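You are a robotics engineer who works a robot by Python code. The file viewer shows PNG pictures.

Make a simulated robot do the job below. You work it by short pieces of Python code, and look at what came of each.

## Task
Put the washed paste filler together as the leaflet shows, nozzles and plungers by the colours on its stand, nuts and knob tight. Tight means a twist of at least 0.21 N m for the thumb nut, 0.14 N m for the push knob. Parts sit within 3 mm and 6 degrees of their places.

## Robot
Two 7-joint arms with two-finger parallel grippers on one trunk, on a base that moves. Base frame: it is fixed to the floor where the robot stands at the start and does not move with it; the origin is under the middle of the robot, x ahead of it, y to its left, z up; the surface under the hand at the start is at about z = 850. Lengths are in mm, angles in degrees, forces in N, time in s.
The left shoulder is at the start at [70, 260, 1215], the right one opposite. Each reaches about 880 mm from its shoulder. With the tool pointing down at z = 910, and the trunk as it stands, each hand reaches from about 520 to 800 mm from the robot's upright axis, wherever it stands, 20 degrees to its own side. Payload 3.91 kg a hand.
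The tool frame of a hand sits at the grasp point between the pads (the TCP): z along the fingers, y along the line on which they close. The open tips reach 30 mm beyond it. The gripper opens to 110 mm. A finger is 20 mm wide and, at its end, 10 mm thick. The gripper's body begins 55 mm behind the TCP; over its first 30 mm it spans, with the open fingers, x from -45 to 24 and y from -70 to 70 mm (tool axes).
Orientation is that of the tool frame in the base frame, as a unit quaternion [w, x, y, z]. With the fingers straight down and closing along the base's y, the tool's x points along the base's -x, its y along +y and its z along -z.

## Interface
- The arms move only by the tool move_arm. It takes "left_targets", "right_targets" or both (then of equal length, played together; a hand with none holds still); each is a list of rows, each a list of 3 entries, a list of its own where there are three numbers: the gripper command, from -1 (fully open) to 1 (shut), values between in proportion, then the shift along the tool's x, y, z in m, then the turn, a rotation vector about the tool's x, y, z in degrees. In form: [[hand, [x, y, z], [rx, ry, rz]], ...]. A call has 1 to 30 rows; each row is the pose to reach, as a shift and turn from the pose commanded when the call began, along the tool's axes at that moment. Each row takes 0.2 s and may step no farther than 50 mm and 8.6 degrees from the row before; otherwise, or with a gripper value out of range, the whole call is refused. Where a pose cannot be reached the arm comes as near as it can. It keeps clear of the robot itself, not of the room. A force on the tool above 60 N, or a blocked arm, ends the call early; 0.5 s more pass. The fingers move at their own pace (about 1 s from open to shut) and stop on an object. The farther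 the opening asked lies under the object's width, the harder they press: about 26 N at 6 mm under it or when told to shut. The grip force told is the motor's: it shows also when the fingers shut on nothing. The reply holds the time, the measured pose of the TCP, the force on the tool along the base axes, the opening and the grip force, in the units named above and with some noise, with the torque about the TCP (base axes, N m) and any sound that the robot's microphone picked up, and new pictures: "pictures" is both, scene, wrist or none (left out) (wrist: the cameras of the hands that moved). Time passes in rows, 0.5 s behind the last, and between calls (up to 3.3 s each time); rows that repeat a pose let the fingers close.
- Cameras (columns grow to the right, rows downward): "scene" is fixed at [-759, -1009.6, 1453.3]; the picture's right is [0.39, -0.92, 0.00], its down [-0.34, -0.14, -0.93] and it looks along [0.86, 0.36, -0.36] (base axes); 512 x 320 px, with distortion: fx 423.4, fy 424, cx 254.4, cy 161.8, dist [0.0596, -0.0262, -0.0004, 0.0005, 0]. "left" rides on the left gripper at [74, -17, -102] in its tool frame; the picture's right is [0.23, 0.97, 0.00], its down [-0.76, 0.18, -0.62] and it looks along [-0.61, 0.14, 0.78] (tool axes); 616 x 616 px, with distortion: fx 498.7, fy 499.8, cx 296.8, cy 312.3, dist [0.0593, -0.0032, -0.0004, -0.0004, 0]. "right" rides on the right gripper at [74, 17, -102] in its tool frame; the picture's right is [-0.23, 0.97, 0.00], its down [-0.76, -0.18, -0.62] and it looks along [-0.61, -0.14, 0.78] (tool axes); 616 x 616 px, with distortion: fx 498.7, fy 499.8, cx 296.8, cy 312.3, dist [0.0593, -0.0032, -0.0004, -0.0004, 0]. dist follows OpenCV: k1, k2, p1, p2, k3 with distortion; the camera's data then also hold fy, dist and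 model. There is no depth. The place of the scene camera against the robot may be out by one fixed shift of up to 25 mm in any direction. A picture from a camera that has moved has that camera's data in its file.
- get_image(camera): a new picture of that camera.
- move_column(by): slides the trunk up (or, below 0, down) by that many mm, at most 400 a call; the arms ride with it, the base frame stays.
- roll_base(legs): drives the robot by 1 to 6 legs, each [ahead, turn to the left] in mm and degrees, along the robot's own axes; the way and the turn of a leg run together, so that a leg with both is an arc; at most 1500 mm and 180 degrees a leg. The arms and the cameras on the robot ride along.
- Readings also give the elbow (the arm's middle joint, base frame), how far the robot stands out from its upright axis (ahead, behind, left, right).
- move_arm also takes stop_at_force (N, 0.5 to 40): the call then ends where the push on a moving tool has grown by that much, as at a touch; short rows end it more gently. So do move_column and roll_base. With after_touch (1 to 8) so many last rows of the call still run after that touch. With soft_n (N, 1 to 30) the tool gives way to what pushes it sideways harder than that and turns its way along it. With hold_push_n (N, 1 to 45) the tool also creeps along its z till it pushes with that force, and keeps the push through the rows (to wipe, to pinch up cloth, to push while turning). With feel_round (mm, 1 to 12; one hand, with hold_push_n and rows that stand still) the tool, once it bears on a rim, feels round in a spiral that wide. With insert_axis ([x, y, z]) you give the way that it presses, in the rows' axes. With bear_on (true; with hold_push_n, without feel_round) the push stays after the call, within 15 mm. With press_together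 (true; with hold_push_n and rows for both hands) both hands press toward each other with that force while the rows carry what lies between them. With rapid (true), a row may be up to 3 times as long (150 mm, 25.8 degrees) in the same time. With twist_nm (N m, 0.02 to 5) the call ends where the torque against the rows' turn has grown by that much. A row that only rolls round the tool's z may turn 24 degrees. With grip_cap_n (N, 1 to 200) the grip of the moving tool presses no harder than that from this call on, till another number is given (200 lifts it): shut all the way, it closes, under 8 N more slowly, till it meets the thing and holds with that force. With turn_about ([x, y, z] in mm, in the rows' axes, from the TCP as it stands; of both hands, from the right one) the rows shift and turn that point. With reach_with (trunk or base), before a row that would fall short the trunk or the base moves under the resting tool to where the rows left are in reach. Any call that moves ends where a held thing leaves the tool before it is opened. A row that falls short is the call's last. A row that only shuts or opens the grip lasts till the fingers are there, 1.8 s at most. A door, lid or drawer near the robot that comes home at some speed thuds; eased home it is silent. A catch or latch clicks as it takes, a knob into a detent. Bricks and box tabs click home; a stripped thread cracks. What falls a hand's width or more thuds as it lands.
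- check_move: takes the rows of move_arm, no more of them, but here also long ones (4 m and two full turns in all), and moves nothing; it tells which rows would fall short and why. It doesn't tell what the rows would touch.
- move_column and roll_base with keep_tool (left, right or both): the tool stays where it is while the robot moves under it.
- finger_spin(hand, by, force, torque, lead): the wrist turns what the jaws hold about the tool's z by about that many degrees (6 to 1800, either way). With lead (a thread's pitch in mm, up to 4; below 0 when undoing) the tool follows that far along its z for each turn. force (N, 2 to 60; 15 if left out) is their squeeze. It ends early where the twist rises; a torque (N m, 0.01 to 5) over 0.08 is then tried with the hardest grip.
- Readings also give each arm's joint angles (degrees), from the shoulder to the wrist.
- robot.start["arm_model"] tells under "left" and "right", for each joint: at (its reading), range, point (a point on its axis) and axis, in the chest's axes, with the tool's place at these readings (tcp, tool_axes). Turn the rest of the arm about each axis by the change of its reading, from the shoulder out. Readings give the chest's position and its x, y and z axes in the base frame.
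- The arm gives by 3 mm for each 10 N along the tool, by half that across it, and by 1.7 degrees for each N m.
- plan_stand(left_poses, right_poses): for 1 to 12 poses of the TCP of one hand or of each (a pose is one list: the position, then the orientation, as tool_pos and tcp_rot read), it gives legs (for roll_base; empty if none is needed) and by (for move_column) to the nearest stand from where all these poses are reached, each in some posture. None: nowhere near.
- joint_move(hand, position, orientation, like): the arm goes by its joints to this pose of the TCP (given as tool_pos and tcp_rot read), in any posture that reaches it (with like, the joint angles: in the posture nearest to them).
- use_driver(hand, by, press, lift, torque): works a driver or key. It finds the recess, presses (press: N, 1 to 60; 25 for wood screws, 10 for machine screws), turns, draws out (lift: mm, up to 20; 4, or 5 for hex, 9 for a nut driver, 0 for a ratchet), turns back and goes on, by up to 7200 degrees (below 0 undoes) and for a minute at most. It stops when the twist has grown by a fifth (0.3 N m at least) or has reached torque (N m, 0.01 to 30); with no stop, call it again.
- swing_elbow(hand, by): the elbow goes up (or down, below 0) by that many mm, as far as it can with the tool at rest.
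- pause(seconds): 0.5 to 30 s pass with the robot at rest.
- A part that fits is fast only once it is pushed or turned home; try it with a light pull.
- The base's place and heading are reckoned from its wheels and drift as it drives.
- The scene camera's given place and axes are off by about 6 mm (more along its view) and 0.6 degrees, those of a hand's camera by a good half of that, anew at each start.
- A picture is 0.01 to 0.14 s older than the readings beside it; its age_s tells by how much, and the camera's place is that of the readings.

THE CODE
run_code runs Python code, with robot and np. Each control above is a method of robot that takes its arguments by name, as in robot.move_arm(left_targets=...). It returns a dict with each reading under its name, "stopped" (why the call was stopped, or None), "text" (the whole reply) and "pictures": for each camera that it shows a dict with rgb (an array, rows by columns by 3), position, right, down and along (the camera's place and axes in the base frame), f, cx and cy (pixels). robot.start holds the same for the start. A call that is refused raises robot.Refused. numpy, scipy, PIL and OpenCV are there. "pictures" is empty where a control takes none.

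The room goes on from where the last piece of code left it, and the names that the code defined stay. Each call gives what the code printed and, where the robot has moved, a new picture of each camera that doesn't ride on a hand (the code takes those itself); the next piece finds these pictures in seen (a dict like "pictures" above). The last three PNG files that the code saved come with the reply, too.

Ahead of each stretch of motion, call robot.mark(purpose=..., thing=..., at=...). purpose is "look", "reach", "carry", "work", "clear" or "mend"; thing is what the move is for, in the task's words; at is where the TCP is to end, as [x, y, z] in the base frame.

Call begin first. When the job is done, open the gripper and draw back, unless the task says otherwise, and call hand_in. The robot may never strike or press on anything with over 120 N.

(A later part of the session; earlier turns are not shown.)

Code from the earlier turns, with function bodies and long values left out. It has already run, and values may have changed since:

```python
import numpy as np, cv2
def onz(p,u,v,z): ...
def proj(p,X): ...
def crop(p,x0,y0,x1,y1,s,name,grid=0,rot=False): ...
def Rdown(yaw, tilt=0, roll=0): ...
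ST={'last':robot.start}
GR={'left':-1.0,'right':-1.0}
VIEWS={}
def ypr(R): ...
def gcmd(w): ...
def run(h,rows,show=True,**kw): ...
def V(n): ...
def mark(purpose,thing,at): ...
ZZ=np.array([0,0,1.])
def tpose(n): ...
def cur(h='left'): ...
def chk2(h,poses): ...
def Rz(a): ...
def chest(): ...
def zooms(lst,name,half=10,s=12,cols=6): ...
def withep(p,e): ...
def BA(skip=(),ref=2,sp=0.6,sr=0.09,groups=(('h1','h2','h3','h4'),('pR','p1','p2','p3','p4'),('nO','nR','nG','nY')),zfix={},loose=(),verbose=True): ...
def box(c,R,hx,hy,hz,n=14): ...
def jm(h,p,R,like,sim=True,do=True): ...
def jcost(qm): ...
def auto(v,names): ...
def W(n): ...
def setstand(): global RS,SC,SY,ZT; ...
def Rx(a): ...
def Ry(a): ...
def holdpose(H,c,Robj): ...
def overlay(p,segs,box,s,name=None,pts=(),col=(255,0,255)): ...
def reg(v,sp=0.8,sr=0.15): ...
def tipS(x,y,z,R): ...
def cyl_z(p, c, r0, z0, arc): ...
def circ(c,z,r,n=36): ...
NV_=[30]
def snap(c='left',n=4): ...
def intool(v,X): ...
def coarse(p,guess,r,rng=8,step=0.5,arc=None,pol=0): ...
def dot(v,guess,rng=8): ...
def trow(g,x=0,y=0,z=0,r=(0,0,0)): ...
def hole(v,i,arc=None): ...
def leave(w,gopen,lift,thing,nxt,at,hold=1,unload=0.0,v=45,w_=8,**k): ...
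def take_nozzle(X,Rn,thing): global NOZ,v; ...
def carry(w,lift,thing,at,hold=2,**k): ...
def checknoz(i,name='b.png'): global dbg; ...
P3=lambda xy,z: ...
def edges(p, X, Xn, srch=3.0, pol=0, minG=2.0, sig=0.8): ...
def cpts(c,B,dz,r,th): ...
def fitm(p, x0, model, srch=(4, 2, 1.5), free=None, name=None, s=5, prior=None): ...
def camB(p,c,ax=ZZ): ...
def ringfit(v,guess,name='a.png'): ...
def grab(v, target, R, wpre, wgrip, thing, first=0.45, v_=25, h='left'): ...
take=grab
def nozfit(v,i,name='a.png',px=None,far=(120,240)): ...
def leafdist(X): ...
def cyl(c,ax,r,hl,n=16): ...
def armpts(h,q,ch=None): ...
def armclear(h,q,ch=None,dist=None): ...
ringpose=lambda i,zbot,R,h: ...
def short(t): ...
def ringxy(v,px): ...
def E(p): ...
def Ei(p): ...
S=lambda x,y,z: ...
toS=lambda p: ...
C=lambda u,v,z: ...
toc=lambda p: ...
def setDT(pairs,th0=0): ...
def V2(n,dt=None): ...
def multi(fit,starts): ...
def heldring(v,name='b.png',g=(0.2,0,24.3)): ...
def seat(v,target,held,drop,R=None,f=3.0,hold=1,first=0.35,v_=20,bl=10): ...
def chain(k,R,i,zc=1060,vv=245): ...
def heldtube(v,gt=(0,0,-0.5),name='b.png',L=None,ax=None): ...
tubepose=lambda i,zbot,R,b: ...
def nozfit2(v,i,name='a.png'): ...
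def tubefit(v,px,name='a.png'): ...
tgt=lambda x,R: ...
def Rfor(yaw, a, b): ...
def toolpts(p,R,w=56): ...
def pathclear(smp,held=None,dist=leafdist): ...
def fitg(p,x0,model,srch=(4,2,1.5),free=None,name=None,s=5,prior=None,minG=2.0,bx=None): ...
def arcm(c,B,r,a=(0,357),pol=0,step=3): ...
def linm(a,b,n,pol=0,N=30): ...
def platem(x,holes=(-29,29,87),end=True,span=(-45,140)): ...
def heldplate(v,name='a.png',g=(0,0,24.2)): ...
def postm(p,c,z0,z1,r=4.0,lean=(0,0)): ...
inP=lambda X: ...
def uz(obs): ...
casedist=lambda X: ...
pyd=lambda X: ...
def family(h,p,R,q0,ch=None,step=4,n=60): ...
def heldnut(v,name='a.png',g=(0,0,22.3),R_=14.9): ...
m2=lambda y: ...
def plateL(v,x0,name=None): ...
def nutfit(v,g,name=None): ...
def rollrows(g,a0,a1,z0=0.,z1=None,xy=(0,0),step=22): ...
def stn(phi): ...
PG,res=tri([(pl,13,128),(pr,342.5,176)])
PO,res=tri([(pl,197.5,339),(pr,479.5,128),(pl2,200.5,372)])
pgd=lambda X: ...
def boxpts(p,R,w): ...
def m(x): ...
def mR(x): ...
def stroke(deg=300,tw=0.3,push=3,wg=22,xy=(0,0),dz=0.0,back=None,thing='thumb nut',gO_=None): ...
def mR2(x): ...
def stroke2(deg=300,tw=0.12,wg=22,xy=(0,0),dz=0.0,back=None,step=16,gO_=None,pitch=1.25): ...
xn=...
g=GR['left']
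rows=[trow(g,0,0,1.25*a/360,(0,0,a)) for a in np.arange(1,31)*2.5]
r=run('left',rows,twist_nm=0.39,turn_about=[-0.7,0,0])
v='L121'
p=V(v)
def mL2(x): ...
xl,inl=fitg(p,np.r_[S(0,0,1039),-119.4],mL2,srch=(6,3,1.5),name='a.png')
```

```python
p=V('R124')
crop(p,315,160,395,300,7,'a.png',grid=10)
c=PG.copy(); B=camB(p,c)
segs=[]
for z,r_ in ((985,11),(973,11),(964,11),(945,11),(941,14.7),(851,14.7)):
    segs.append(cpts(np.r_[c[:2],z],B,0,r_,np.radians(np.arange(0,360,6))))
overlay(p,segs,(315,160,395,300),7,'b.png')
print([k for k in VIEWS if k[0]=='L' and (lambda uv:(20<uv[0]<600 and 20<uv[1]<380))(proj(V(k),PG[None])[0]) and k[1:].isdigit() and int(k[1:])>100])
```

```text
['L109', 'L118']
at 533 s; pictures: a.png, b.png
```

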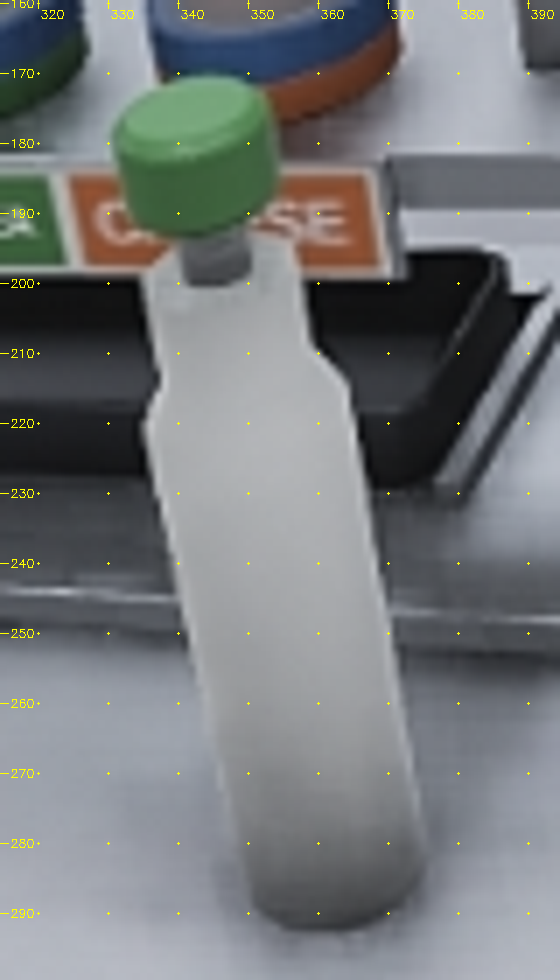

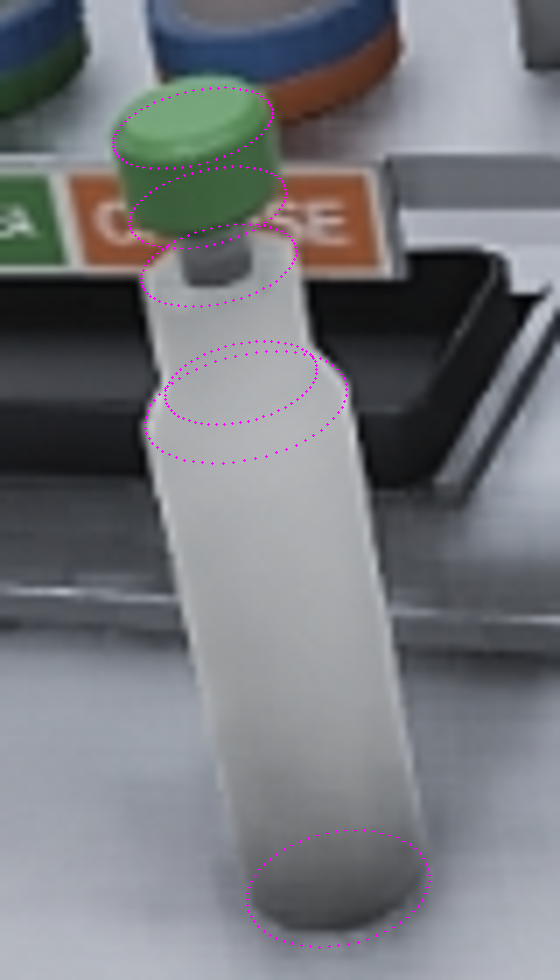

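```python
print(toS(PG).round(1),toS(PO).round(1))
for yaw in (150,):
    R=Rdown(yaw)
    print(chk2('left',[(cur()[0]+ZZ*35,R),(P3(PG[:2],1100),R),(P3(PG[:2],1040),R),(P3(PG[:2],981),R),(P3(PG[:2],1100),R),(P3(PG[:2],1185),R),(S(29,0,1185),R),(S(29,0,1090),R),(S(29,0,1150),R)]))
    print(chk2('left',[(cur()[0]+ZZ*35,R),(P3(PO[:2],1100),R),(P3(PO[:2],1040),R),(P3(PO[:2],981),R),(P3(PO[:2],1100),R),(P3(PO[:2],1185),R),(S(87,0,1185),R),(S(87,0,1090),R),(S(87,0,1150),R)]))
print(ST['last']['text'])
```

```text
[ 129.4 -118.1  985. ] [236.  -28.7 983.9]
every row is in reach
left hand would fall short: row 4, 5 (row 4: joint 3 at its end (1 is at the shoulder); short by 59.0 mm and 0.0 degrees; another posture of the arm reaches the last pose; with reach_with the robot lo
clock: 532.5
left_tool_pos: [462.6, -562.5, 1072.1]
left_tcp_rot: [-0.003, 0.926, -0.378, 0.0]
left_contact_force: [0.8, -1.2, 0.8]
left_wrist_torque: [-0.02, -0.06, 0.03]
left_gripper_width: 27.4
left_grip_force: 23.9
left_joint angles: [93.8, 54.7, -117.8, 116.5, -67.0, -8.5, 3.0]
left_elbow: [615.0, -418.8, 1434.8]
right_tool_pos: [-114.6, -699.5, 1119.9]
right_tcp_rot: [0.019, 0.719, -0.024, 0.695]
right_contact_force: [-0.8, 0.4, -0.2]
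right_wrist_torque: [0.01, -0.03, -0.02]
right_gripper_width: 109.7
right_grip_force: 0.1
right_joint angles: [56.9, 63.5, -110.5, 107.1, 24.0, 33.5, -124.1]
right_elbow: [-514.4, -571.8, 1315.8]
left joints allow a turn about the tool's z of: [170.0, -170.0]
trunk travel left (down, up): [-942.0, -2.0]
robot x, y, heading: [9.2, -229.2, -77.7]
stands out: [505.0, 284.0, 631.0, 662.0]
chest position: [8.7, -229.3, 1432.5]
chest axes: [[0.2123, -0.9772, -0.0003], [0.9772, 0.2123, -0.0001], [0.0002, -0.0003, 1.0]]
stops so far: 1
stopped in row 3 (left hand): the torque grew by the amount asked; the commanded pose is now the measured one
at 533 s; pictures: scene
```

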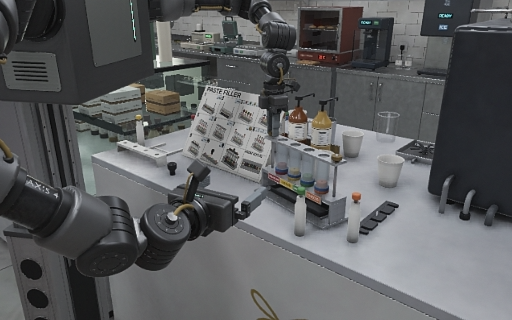

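```python
R=Rdown(150)
r=leave([(S(20,-80,1098),R,gcmd(44)),(P3(PG[:2],1030),R,gcmd(44))],gcmd(44),36,'left thumb nut','green plunger',P3(PG[:2],981),hold=2)
v=snap('left'); print(v,snap('right'))
crop(V(v),150,20,500,400,2.5,'a.png',grid=20)
```

```text
t=536.2 stop=None left p=[ 228.5 -736.  1030.1] ytr=[150.06, 0.11, 0.15] F=[-0.6, 0.8, 0.9] T=[-0.02, 0.03, 0.03] w=44.4 g=0.1 q=[85.3, 10.4, -112.5, 80.6, -66.2, -0.9, 28.7] chest z=1432.3
L125 R125
at 536 s; pictures: scene, a.png
```

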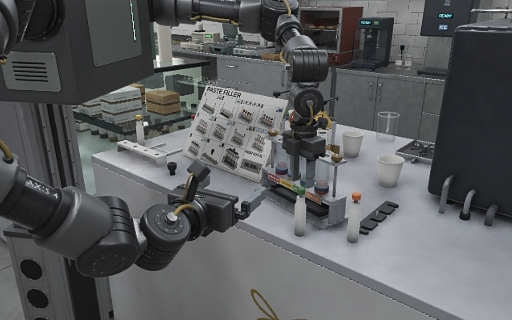

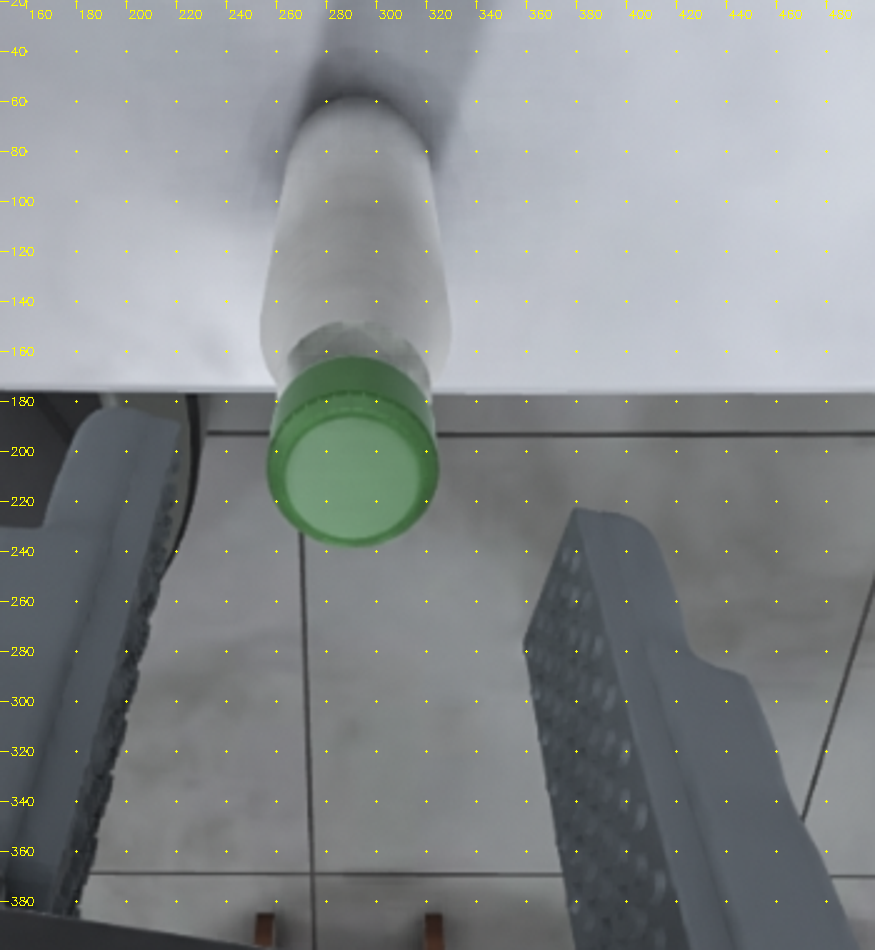

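```python
v='L125'; p=V(v)
def plm(p,x,ax=ZZ,full=True):
    # x: cap top centre(3), r_top, r_cap, chamfer, cap h, r_body, length
    c=x[:3]; B=camB(p,c,ax); m=[arcm(c,B,x[3]),arcm(c-ax*x[5],B,x[4],(100,260)),arcm(c-ax*x[6],B,x[4],(-65,65))]
    if full:
        m.append(arcm(c-ax*(x[8]-1),B,x[7]-0.5,(-60,60)))
        Bb=camB(p,c-ax*80,ax); d=np.linalg.norm((np.array(p['position'])-c)-ax*((np.array(p['position'])-c)@ax)); a=np.arccos(x[7]/d)
        for s in (-1,1):
            n=Bb[:,0]*np.cos(a)+s*Bb[:,1]*np.sin(a); m.append(linm(c-ax*48+n*x[7],c-ax*125+n*x[7],n,0,50))
    return m
c0=onz(p,291,211,985); print(c0)
x0p=np.r_[c0,8.8,11,2,12,14.8,134]
xg,inl=fitg(p,x0p,lambda x:plm(p,x),srch=(4,2,1.5),name='a.png',prior=lambda x:np.array([(x[2]-x[8]-851)*3,(x[4]-11)*0.5])); print(xg.round(2),inl,intool(v,xg[:3]).round(2))
pr_=V('R125'); overlay(pr_,[m_[0] for m_ in plm(pr_,xg)],(315,140,395,300),6,'b.png')
```

```text
[ 228.63675721 -735.04666746  985.        ]
[ 228.94 -735.01  986.01    8.44   11.1     2.43   12.2    14.96  135.01] 0.91 [ 0.1  -1.49 44.26]
at 536 s; pictures: a.png, b.png
```

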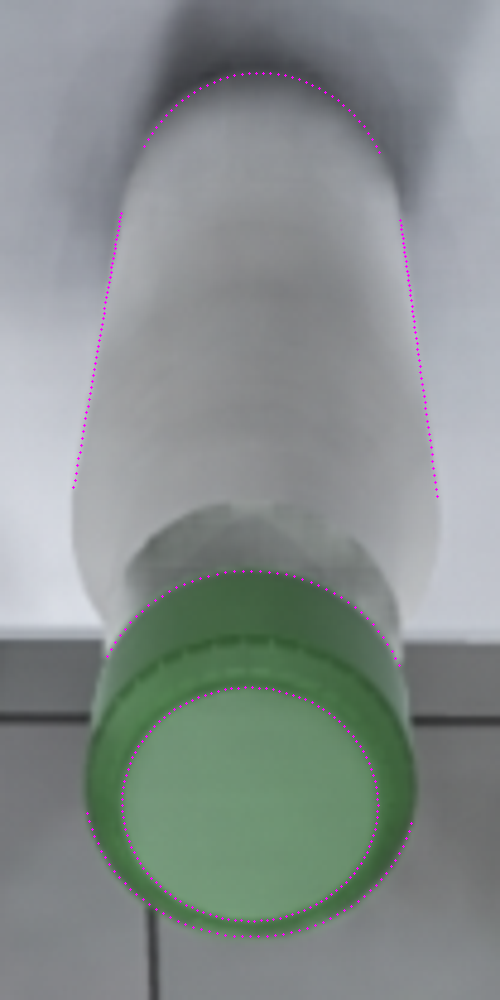

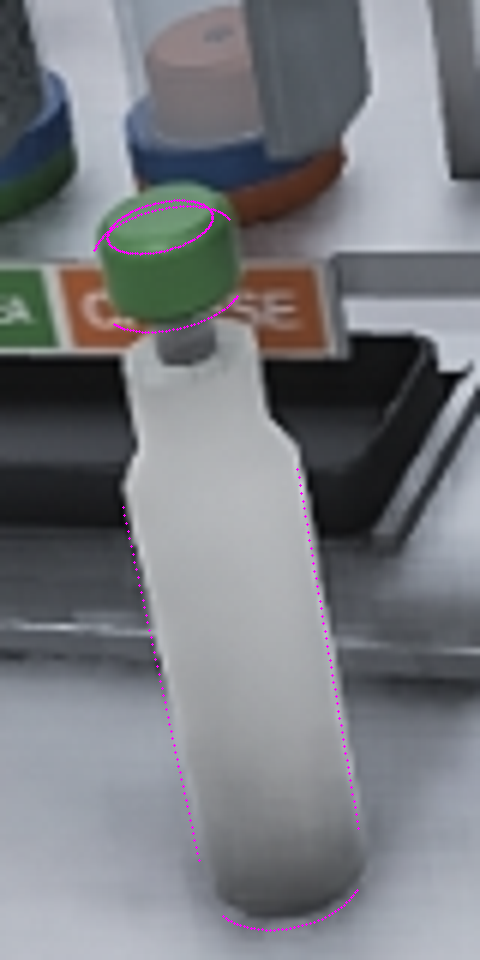

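```python
PLG=xg.copy()
r=take(v,xg[:3]-ZZ*4,Rdown(150),36,14,'green plunger',first=0.4)
v=snap('left'); print(v,snap('right'))
crop(V(v),150,20,500,400,2.5,'a.png',grid=20)
crop(V('R%d'%NV_[0]),300,120,420,310,5,'b.png',grid=20)
```

```text
shift [  0.7   1.2 -48.3]
t=537.9 stop=None left p=[ 230.1 -733.9  981.2] ytr=[149.99, -0.14, -0.41] F=[0.1, 0.7, 0.2] T=[0.03, -0.06, 0.02] w=24.3 g=25.7 q=[80.4, 8.9, -114.5, 74.8, -62.9, -2.6, 25.1] chest z=1432.3
L126 R126
at 538 s; pictures: scene, a.png, b.png
```

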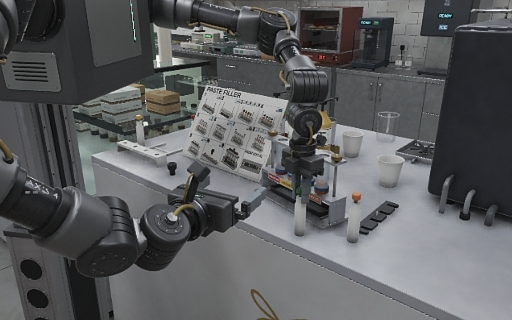

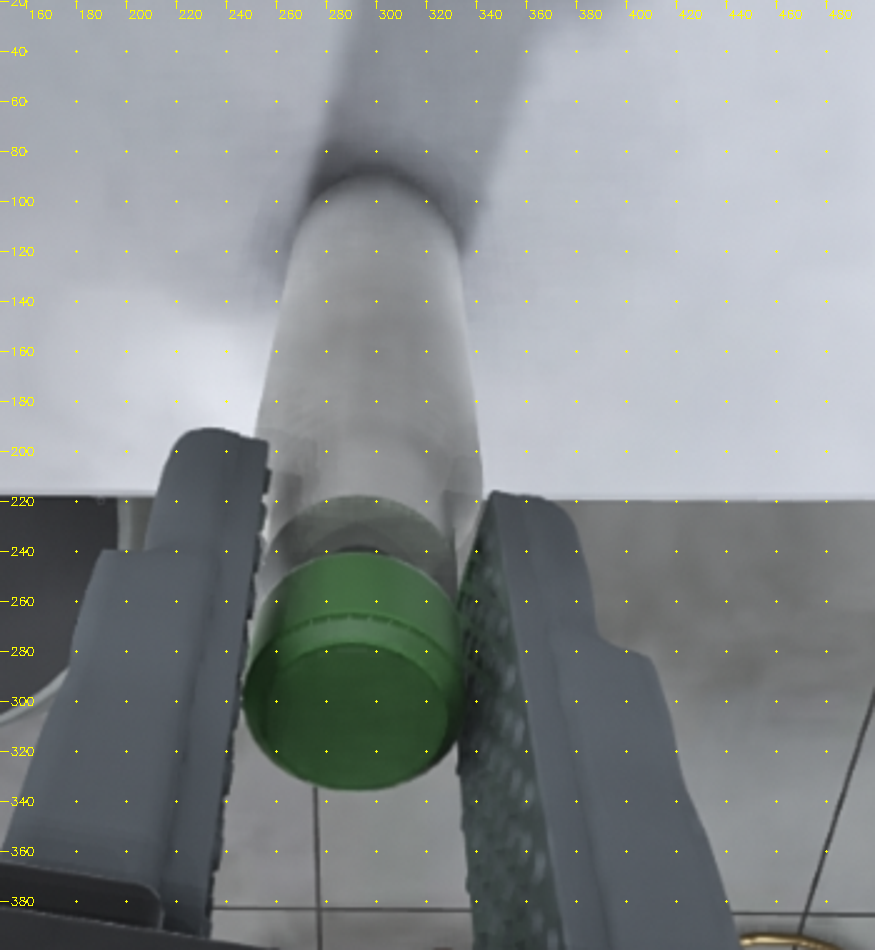

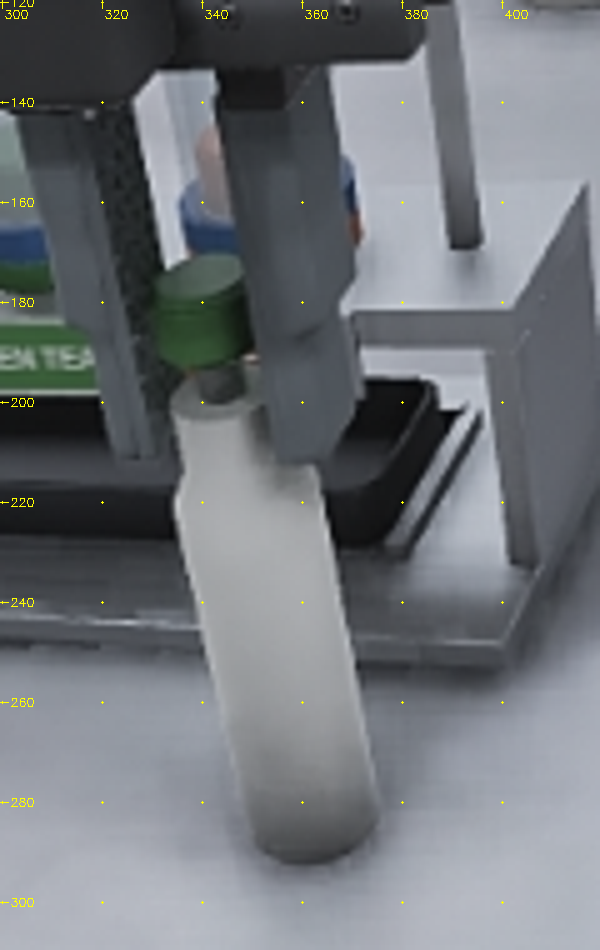

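```python
v=snap('left',8); p=V(v)
crop(p,230,170,370,350,6,'a.png',grid=20)
def heldpl(v,g=(0,0,-4),name='b.png',lean=(0,0),bottom=True):
    p=V(v); tp,tR=tpose(v)
    def axf(x): 
        a=-(tR@np.array([x[3],x[4],100.])); return a/np.linalg.norm(a)
    def m(x):
        mm=plm(p,np.r_[x[:3],PLG[3:]],axf(x)); mm[1]=arcm(x[:3]-axf(x)*PLG[5],camB(p,x[:3],axf(x)),PLG[4],(125,235))
        if not bottom: del mm[3]
        return mm
    x,inl=multi(lambda s:fitg(p,s,m,srch=(4,2,1.5)),[np.r_[tp+tR@(np.array(g)+[d,0,0]),lean] for d in (-2,-1,0,1,2)])
    x,inl=fitg(p,x,m,srch=(1.5,),name=name)
    a=intool(v,x[:3]); b=intool(v,x[:3]-axf(x)*135); print('cap',a.round(2),'foot',b.round(2),'world lean',(-axf(x)*135).round(2),inl); return a,b
a,b=heldpl(v)
```

```text
cap [ 1.51 -0.96 -6.25] foot [ -1.11   1.86 128.7 ] world lean [  -2.93   -0.46 -134.97] 0.62
at 538 s; pictures: a.png, b.png
```

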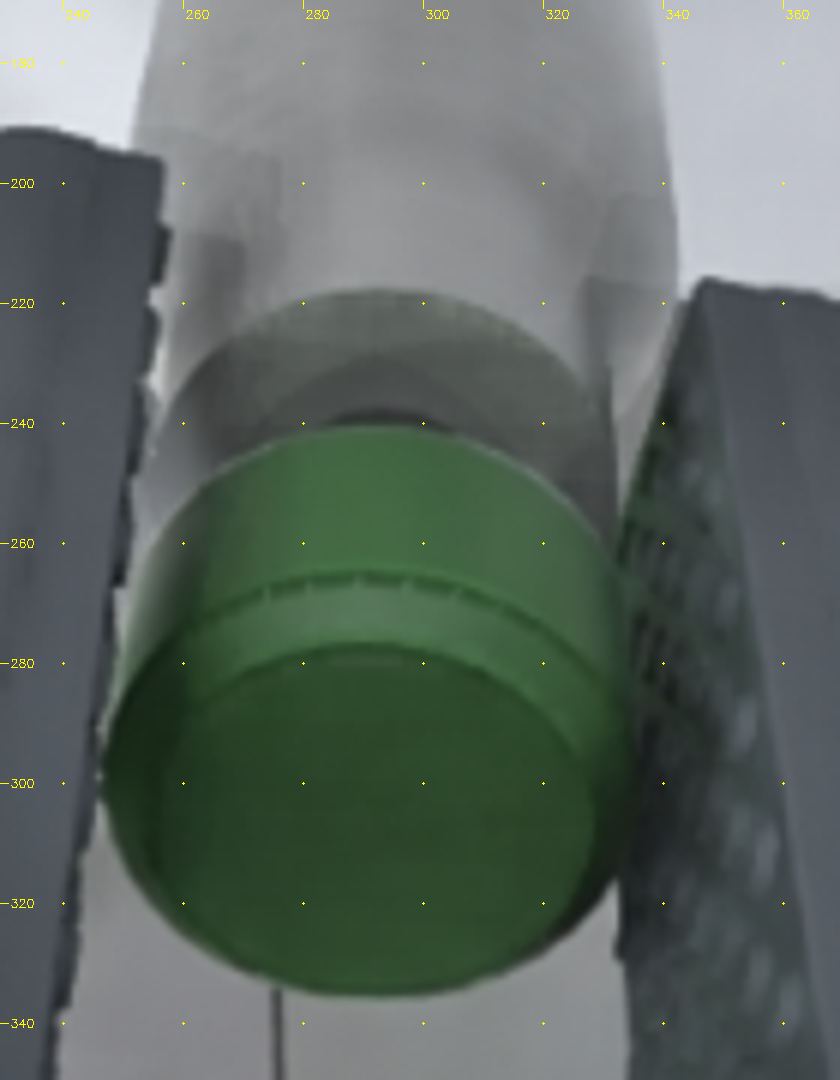

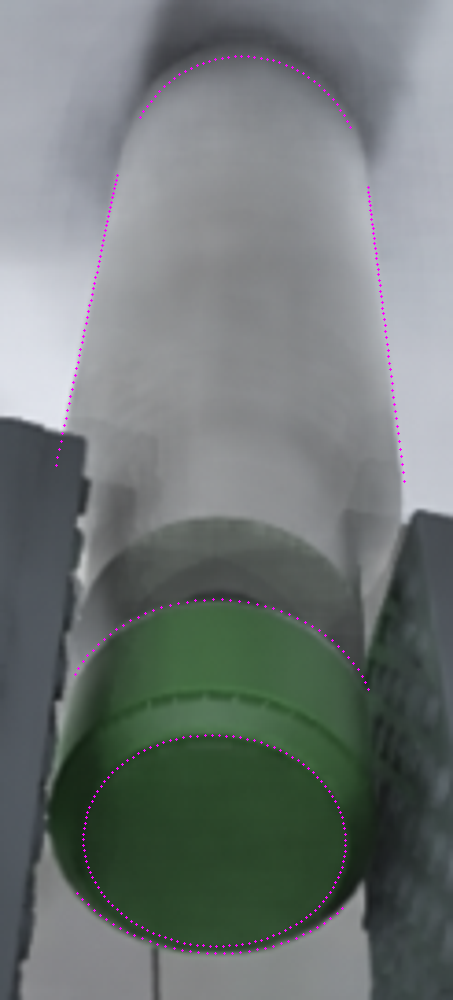

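```python
vr=snap('right',8); pr_=V(vr)
crop(pr_,315,160,385,235,13,'a.png',grid=10)
tp,tR=tpose(v); T=lambda x,y,z: tp+tR@np.array([x,y,z],float)
segs=[np.array([T(x_,s*12.15,z_) for x_,z_ in [(-10,z) for z in np.linspace(-10,30,20)]+[(x,30) for x in np.linspace(-10,10,10)]+[(10,z) for z in np.linspace(30,-10,20)]]) for s in (-1,1)]
ax_=tR@(a-b)/135; c=T(*a); B=camB(pr_,c,ax_)
for dz,r_ in ((12.2,11.1),(22,11),(40,11),(44,15)): segs.append(cpts(c-ax_*dz,B,0,r_,np.radians(np.arange(0,360,6))))
overlay(pr_,segs,(315,160,385,235),13,'b.png')
B=camB(p,c,ax_); segs=segs[:2]+[cpts(c-ax_*dz,B,0,r_,np.radians(np.arange(0,360,6))) for dz,r_ in ((12.2,11.1),(22,11),(40,11),(44,15))]
overlay(p,segs,(230,170,370,350),5.5,'c.png')
print(robot.get_image(camera='left').keys())
```

```text
dict_keys(['stopped', 'text', 'taken', 'pictures'])
at 538 s; pictures: a.png, b.png, c.png
```

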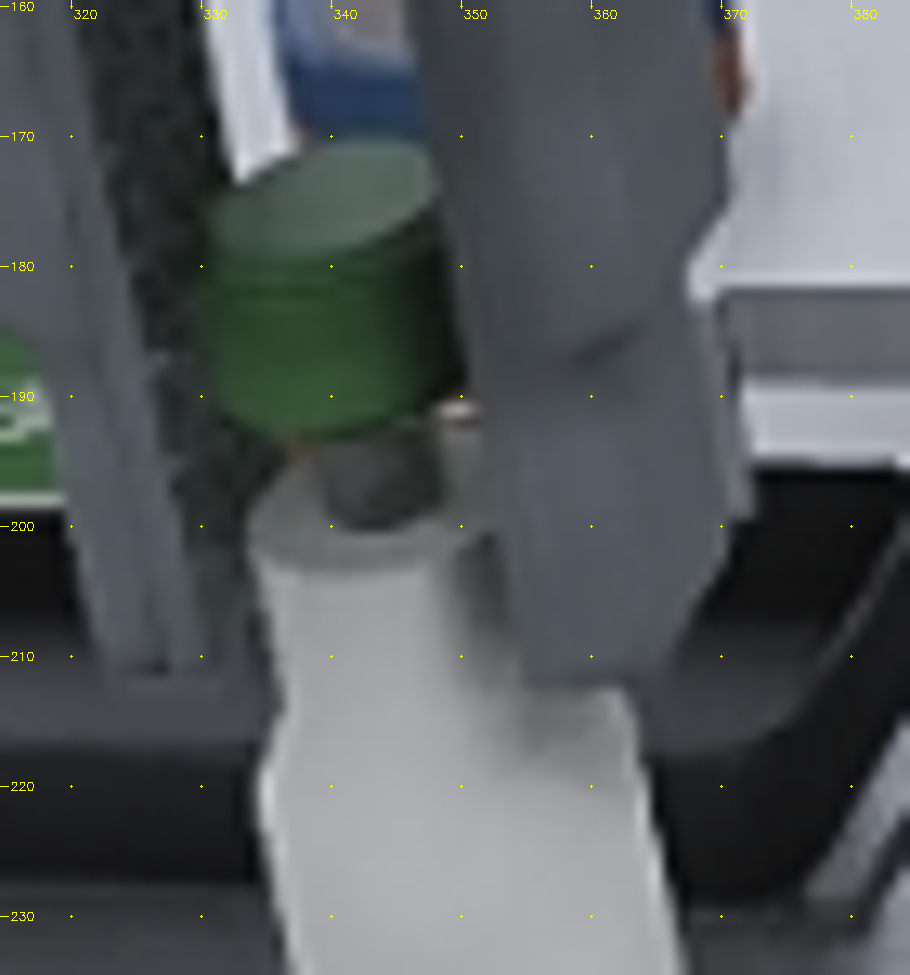

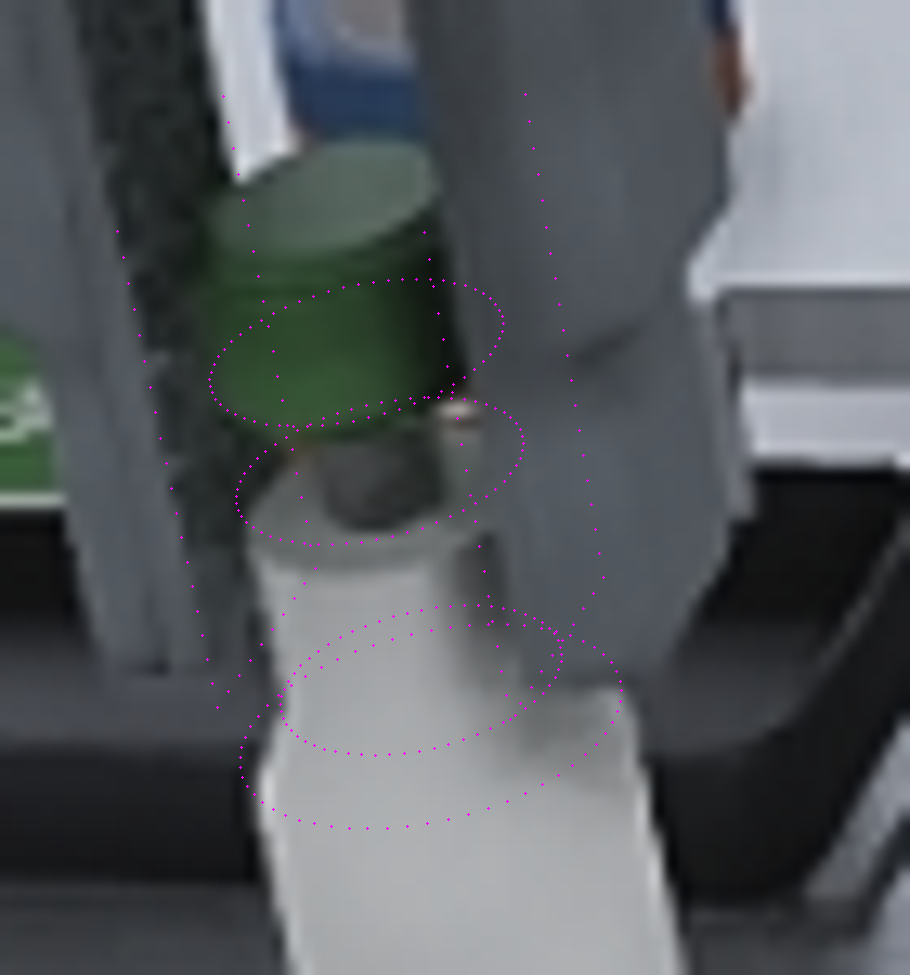

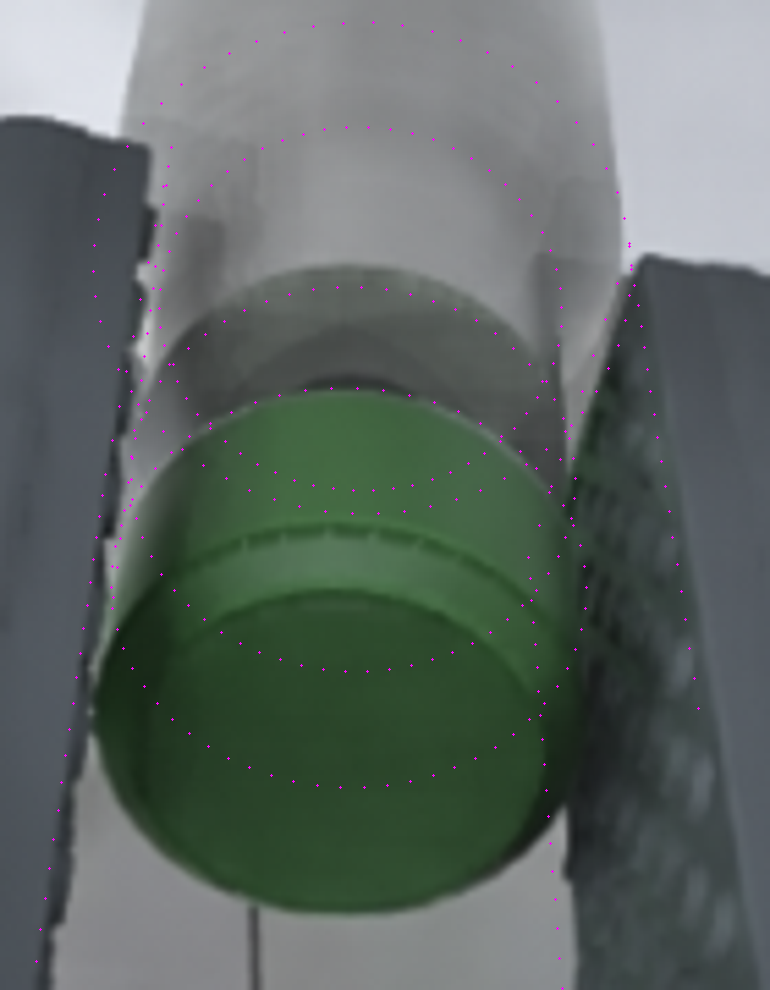

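```python
R=Rdown(150); off=R@b
w=[(S(85,-75,1186),R,None,35),(S(29,0,1050+129)-np.r_[off[:2],0],R)]
r=carry(w,70,'green plunger',S(29,0,1090),v=40,b0=40)
v=snap('left',6); print(v,snap('right'))
crop(V(v),100,0,520,360,2.3,'a.png',grid=20)
crop(V('R%d'%NV_[0]),220,0,380,130,6,'c.png',grid=20)
a,b=heldpl(v,g=a,lean=(-2,2))
```

```text
t=540.4 stop=None left p=[ 384.2 -706.2 1178.8] ytr=[149.96, -0.13, -0.08] F=[0.1, -0.3, -0.9] T=[-0.01, 0.0, -0.02] w=24.3 g=25.4 q=[107.2, 31.5, -118.1, 97.7, -69.5, 11.8, 22.4] chest z=1432.5
L128 R128
cap [ 1.51 -1.1  -6.2 ] foot [ -1.22   1.95 128.74] world lean [  -3.53   -1.26 -134.95] 0.64
at 540 s; pictures: scene, a.png, c.png, b.png
```

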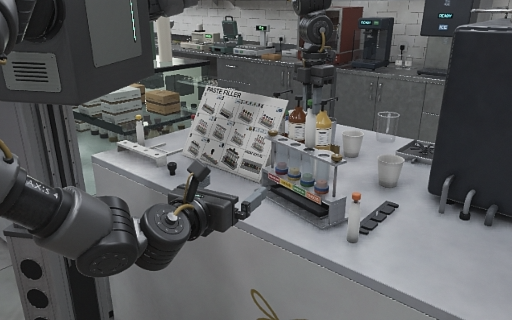

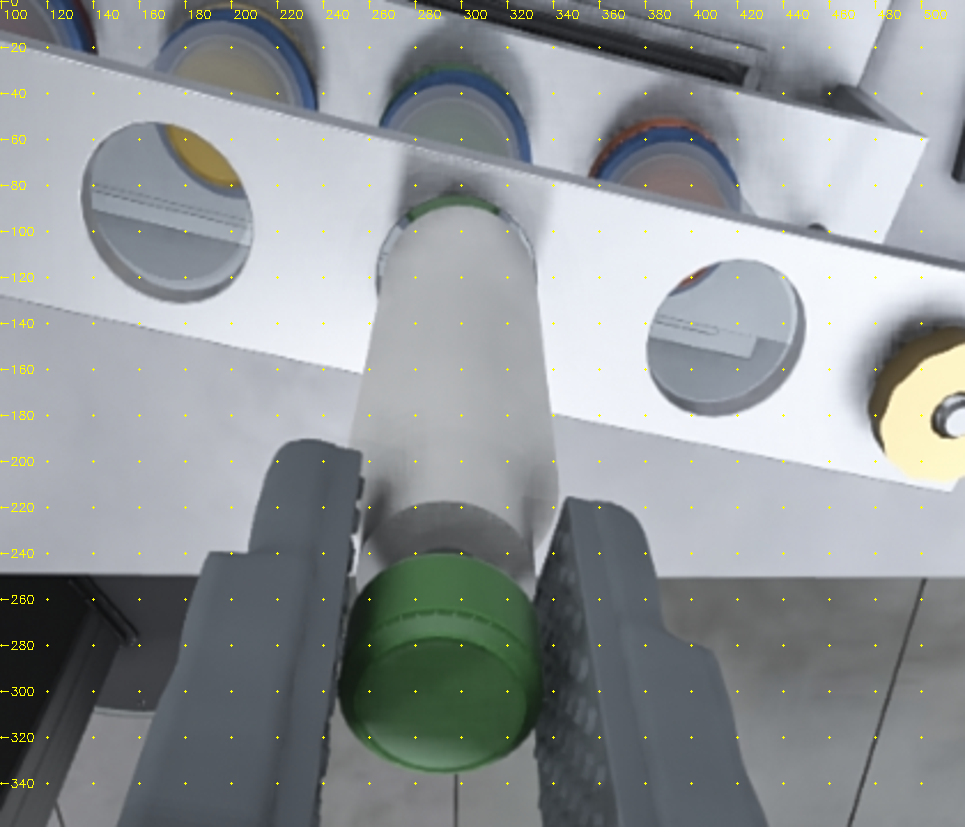

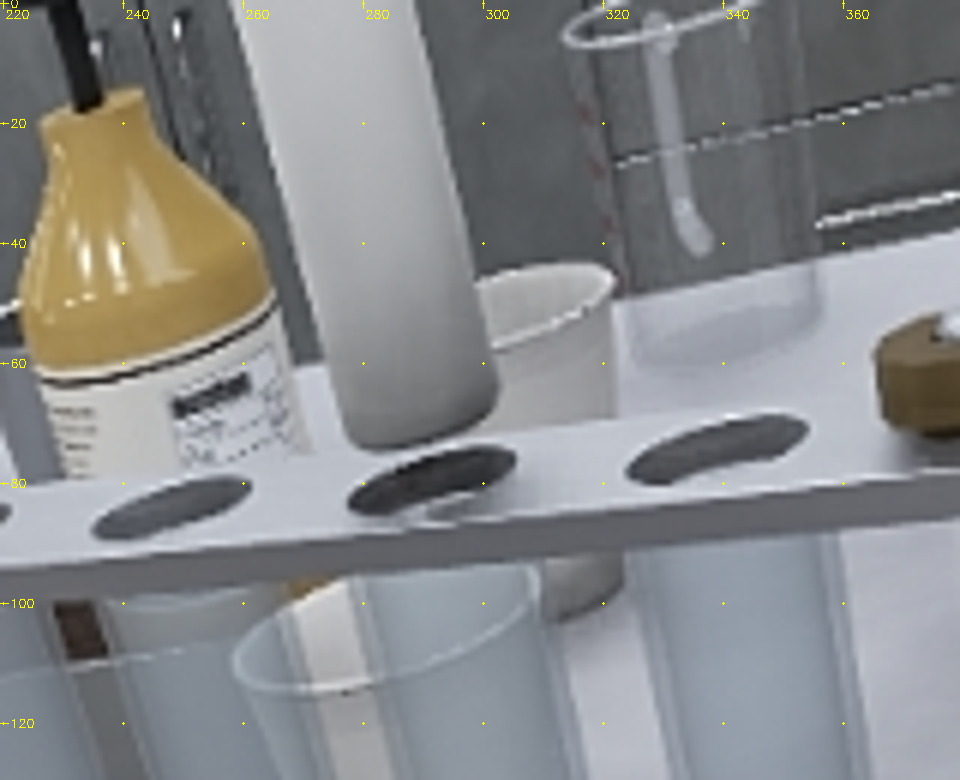

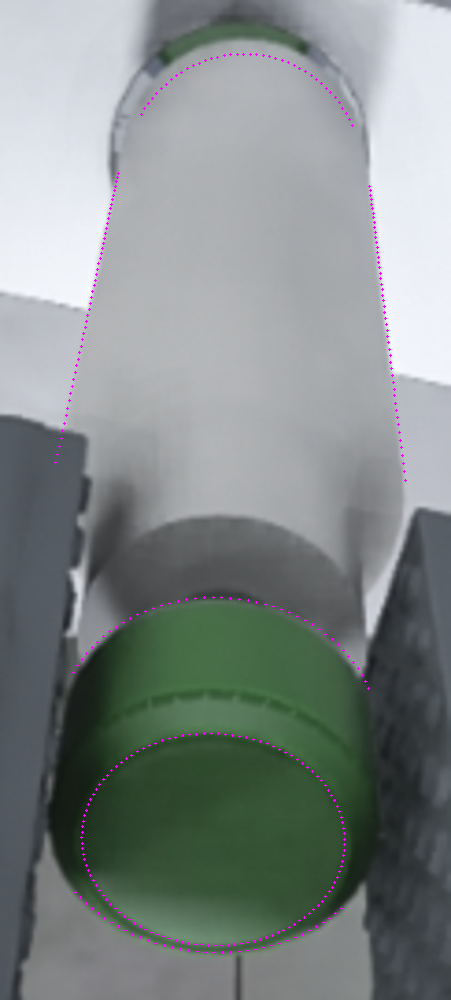

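```python
def plm2(p,c,ax,cap=True,foot=(-60,60),zs=(48,128)):
    B=camB(p,c,ax); m=[]
    if cap: m=[arcm(c,B,8.44),arcm(c-ax*2.43,B,11.1,(125,235)),arcm(c-ax*12.2,B,11.1,(-65,65))]
    f=c-ax*132.7; m.append(arcm(f,camB(p,f,ax),15.0,foot))
    o=np.array(p['position'])-c; d=np.linalg.norm(o-ax*(o@ax)); a=np.arccos(15/d)
    for s in (-1,1):
        n=B[:,0]*np.cos(a)+s*B[:,1]*np.sin(a); m.append(linm(c-ax*zs[0]+n*15,c-ax*zs[1]+n*15,n,0,50))
    return m
def heldpl(v,g=(0,0,-4),name='b.png',lean=(0,0),zs=(60,128)):
    p=V(v); tp,tR=tpose(v)
    def axf(x): 
        a=-(tR@np.array([x[3],x[4],100.])); return a/np.linalg.norm(a)
    m=lambda x:plm2(p,x[:3],axf(x),zs=zs)
    x,inl=multi(lambda s:fitg(p,s,m,srch=(3,2,1.5)),[np.r_[tp+tR@(np.array(g)+[d,0,0]),lean[0]+l,lean[1]] for d in (-1.5,0,1.5) for l in (-2,0,2)])
    x,inl=fitg(p,x,m,srch=(1.5,),name=name)
    a=intool(v,x[:3]); b=intool(v,x[:3]-axf(x)*135); print('cap',a.round(2),'foot',b.round(2),'world lean',(-axf(x)*135).round(2),inl); return a,b
a,b=heldpl(v,g=a,lean=(-0.5,2))
def platefit(v,x0,holes,span,name=None,arcs=()):
    p=V(v)
    def m(x):
        B=Rz(x[3]); c=x[:3]; ex,ey=B[:,0],B[:,1]
        return [arcm(c+ex*h,B,16.39) for h in holes]+[arcm(c+ex*h,camB(p,c+ex*h),16.39,aa) for h,aa in arcs]+[linm(c+ex*span[0]+ey*s*22.66,c+ex*span[1]+ey*s*22.66,ey*s,0,80) for s in (-1,1)]
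    x,inl=fitg(p,x0,m,srch=(6,3,1.5),name=name); print('plate',x.round(2),inl); return x
xq=platefit(v,np.r_[S(0,0,1038.8),-119.4],(-29,87),(-55,115),'a.png',arcs=[(29,(-70,70))])
h3=xq[:3]+Rz(xq[3])[:,0]*29; print('hole in tool',intool(v,h3).round(2))
vr='R128'; xr=platefit(vr,np.r_[S(0,0,1041),-119.4],(-87,-29,29,87),(-100,115),'c.png')
```

```text
code225:5: RuntimeWarning: invalid value encountered in arccos
  o=np.array(p['position'])-c; d=np.linalg.norm(o-ax*(o@ax)); a=np.arccos(15/d)
cap [ 0.07 -0.79 -4.78] foot [ -0.23   1.74 130.19] world lean [  -1.17   -2.02 -134.98] 0.65
plate [ 395.44 -680.98 1039.31 -119.08] 0.84
hole in tool [ -2.81   1.69 139.68]
plate [ 395.69 -683.19 1039.52 -119.53] 0.82
at 540 s; pictures: b.png, a.png, c.png
```

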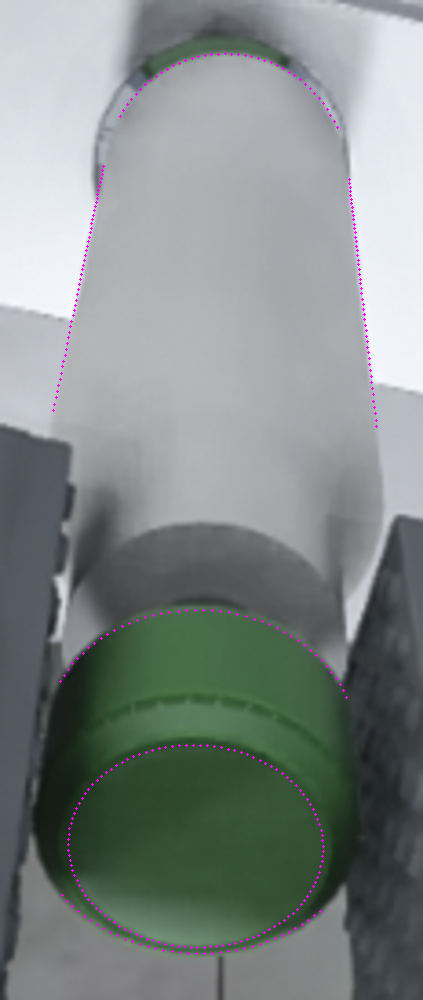

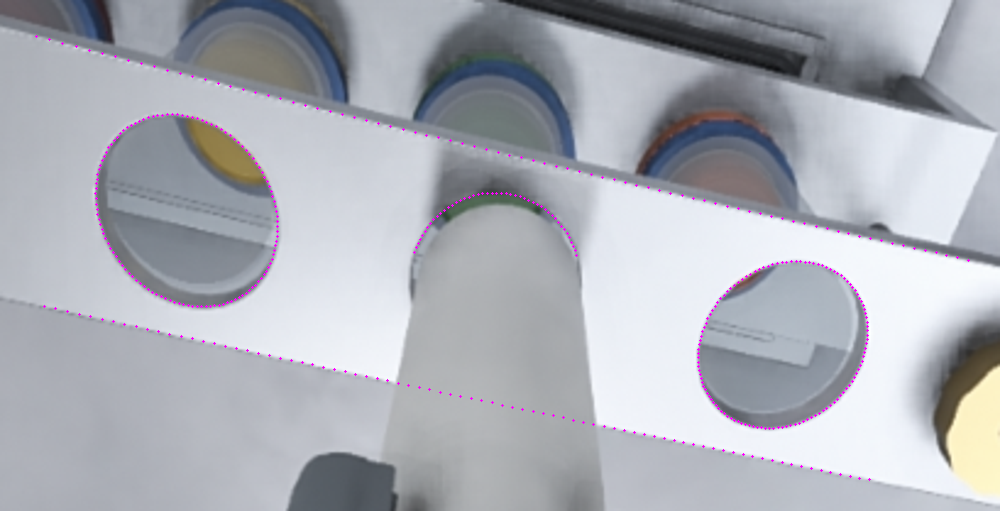

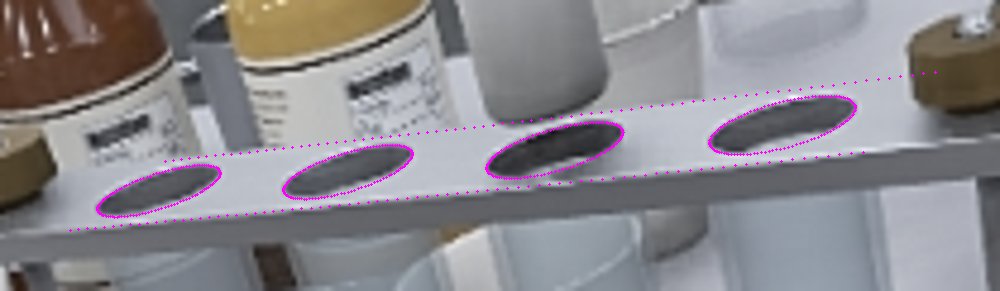

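```python
tp,tR=tpose(v); pr_=V(vr); dR=xr[:3]-xq[:3]
def rchk(v,vr,a,b,dR,name='a.png'):
    tp,tR=tpose(v); pr_=V(vr); c=tp+tR@a+dR; ax_=tR@(a-b); ax_/=np.linalg.norm(ax_); B=camB(pr_,c)
    def m(x):
        f=c-ax_*135+B[:,1]*x[0]+ZZ*x[1]; ax2=ax_+B[:,1]*x[2]/100; ax2/=np.linalg.norm(ax2); mm=plm2(pr_,f+ax2*135,ax2,cap=False,zs=(70,128))
        mm[0]=arcm(f,camB(pr_,f,ax2),13.0,(-50,50)); return mm
    x,inl=fitg(pr_,[0,0,0],m,srch=(3,2,1.5),name=name,s=9); print('side: lateral (dir %s)'%(tR.T@B[:,1]).round(2),x.round(2),inl)
rchk(v,vr,a,b,dR)
```

```text
side: lateral (dir [ 0.51  0.86 -0.  ]) [-0.23 -0.68 -0.16] 0.87
at 540 s; pictures: a.png
```

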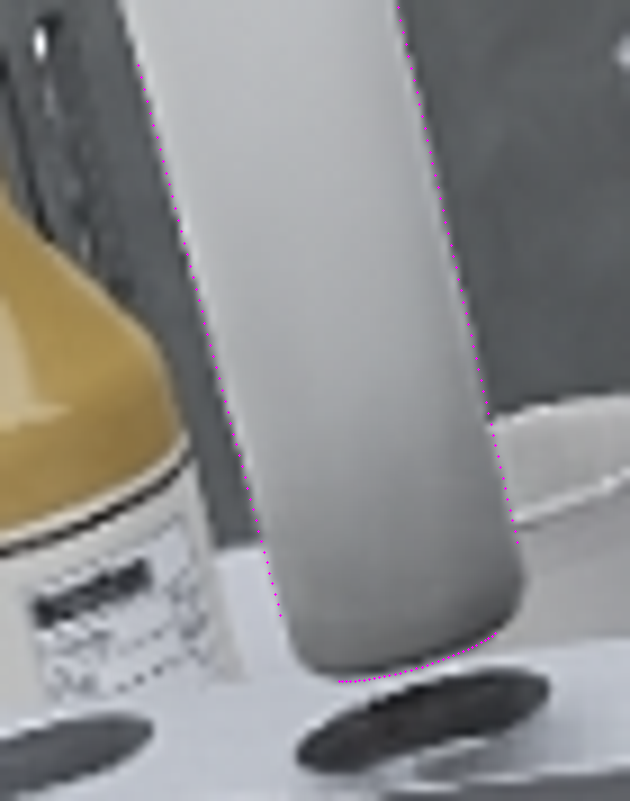

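```python
Rp=Rfor(150,a,b); print(ypr(Rp))
mark('carry','green plunger',P3(h3[:2],1090))
r=seat(v,h3,b,83,R=Rp,f=4.0,first=0.045)
v=snap('left',6); print(v,snap('right'))
crop(V(v),100,0,520,360,2.3,'a.png',grid=20)
crop(V('R%d'%NV_[0]),220,0,380,200,5,'c.png',grid=20)
```

```text
[ 1.50e+02 -1.30e-01 -1.07e+00]
shift [-3.3 -0.6 -9.5]
t=544.9 stop=stopped in row 10 (left hand): the force on the tool changed by as much as was asked; the commanded pose now lies on the row's line, as far along as the tool got left p=[ 381.7 -706.3 1091. ] ytr=[149.94, -0.05, -0.88] F=[0.0, 0.8, 0.4] T=[0.05, -0.03, 0.02] w=24.3 g=25.8 q=[97.5, 29.3, -120.9, 92.7, -63.4, 5.5, 20.5] chest z=1432.9
   >> ["stopped in row 10 (left hand): the force on the tool changed by as much as was asked; the commanded pose now lies on the row's line, as far along as the tool got"]
L129 R129
at 545 s; pictures: scene, a.png, c.png
```

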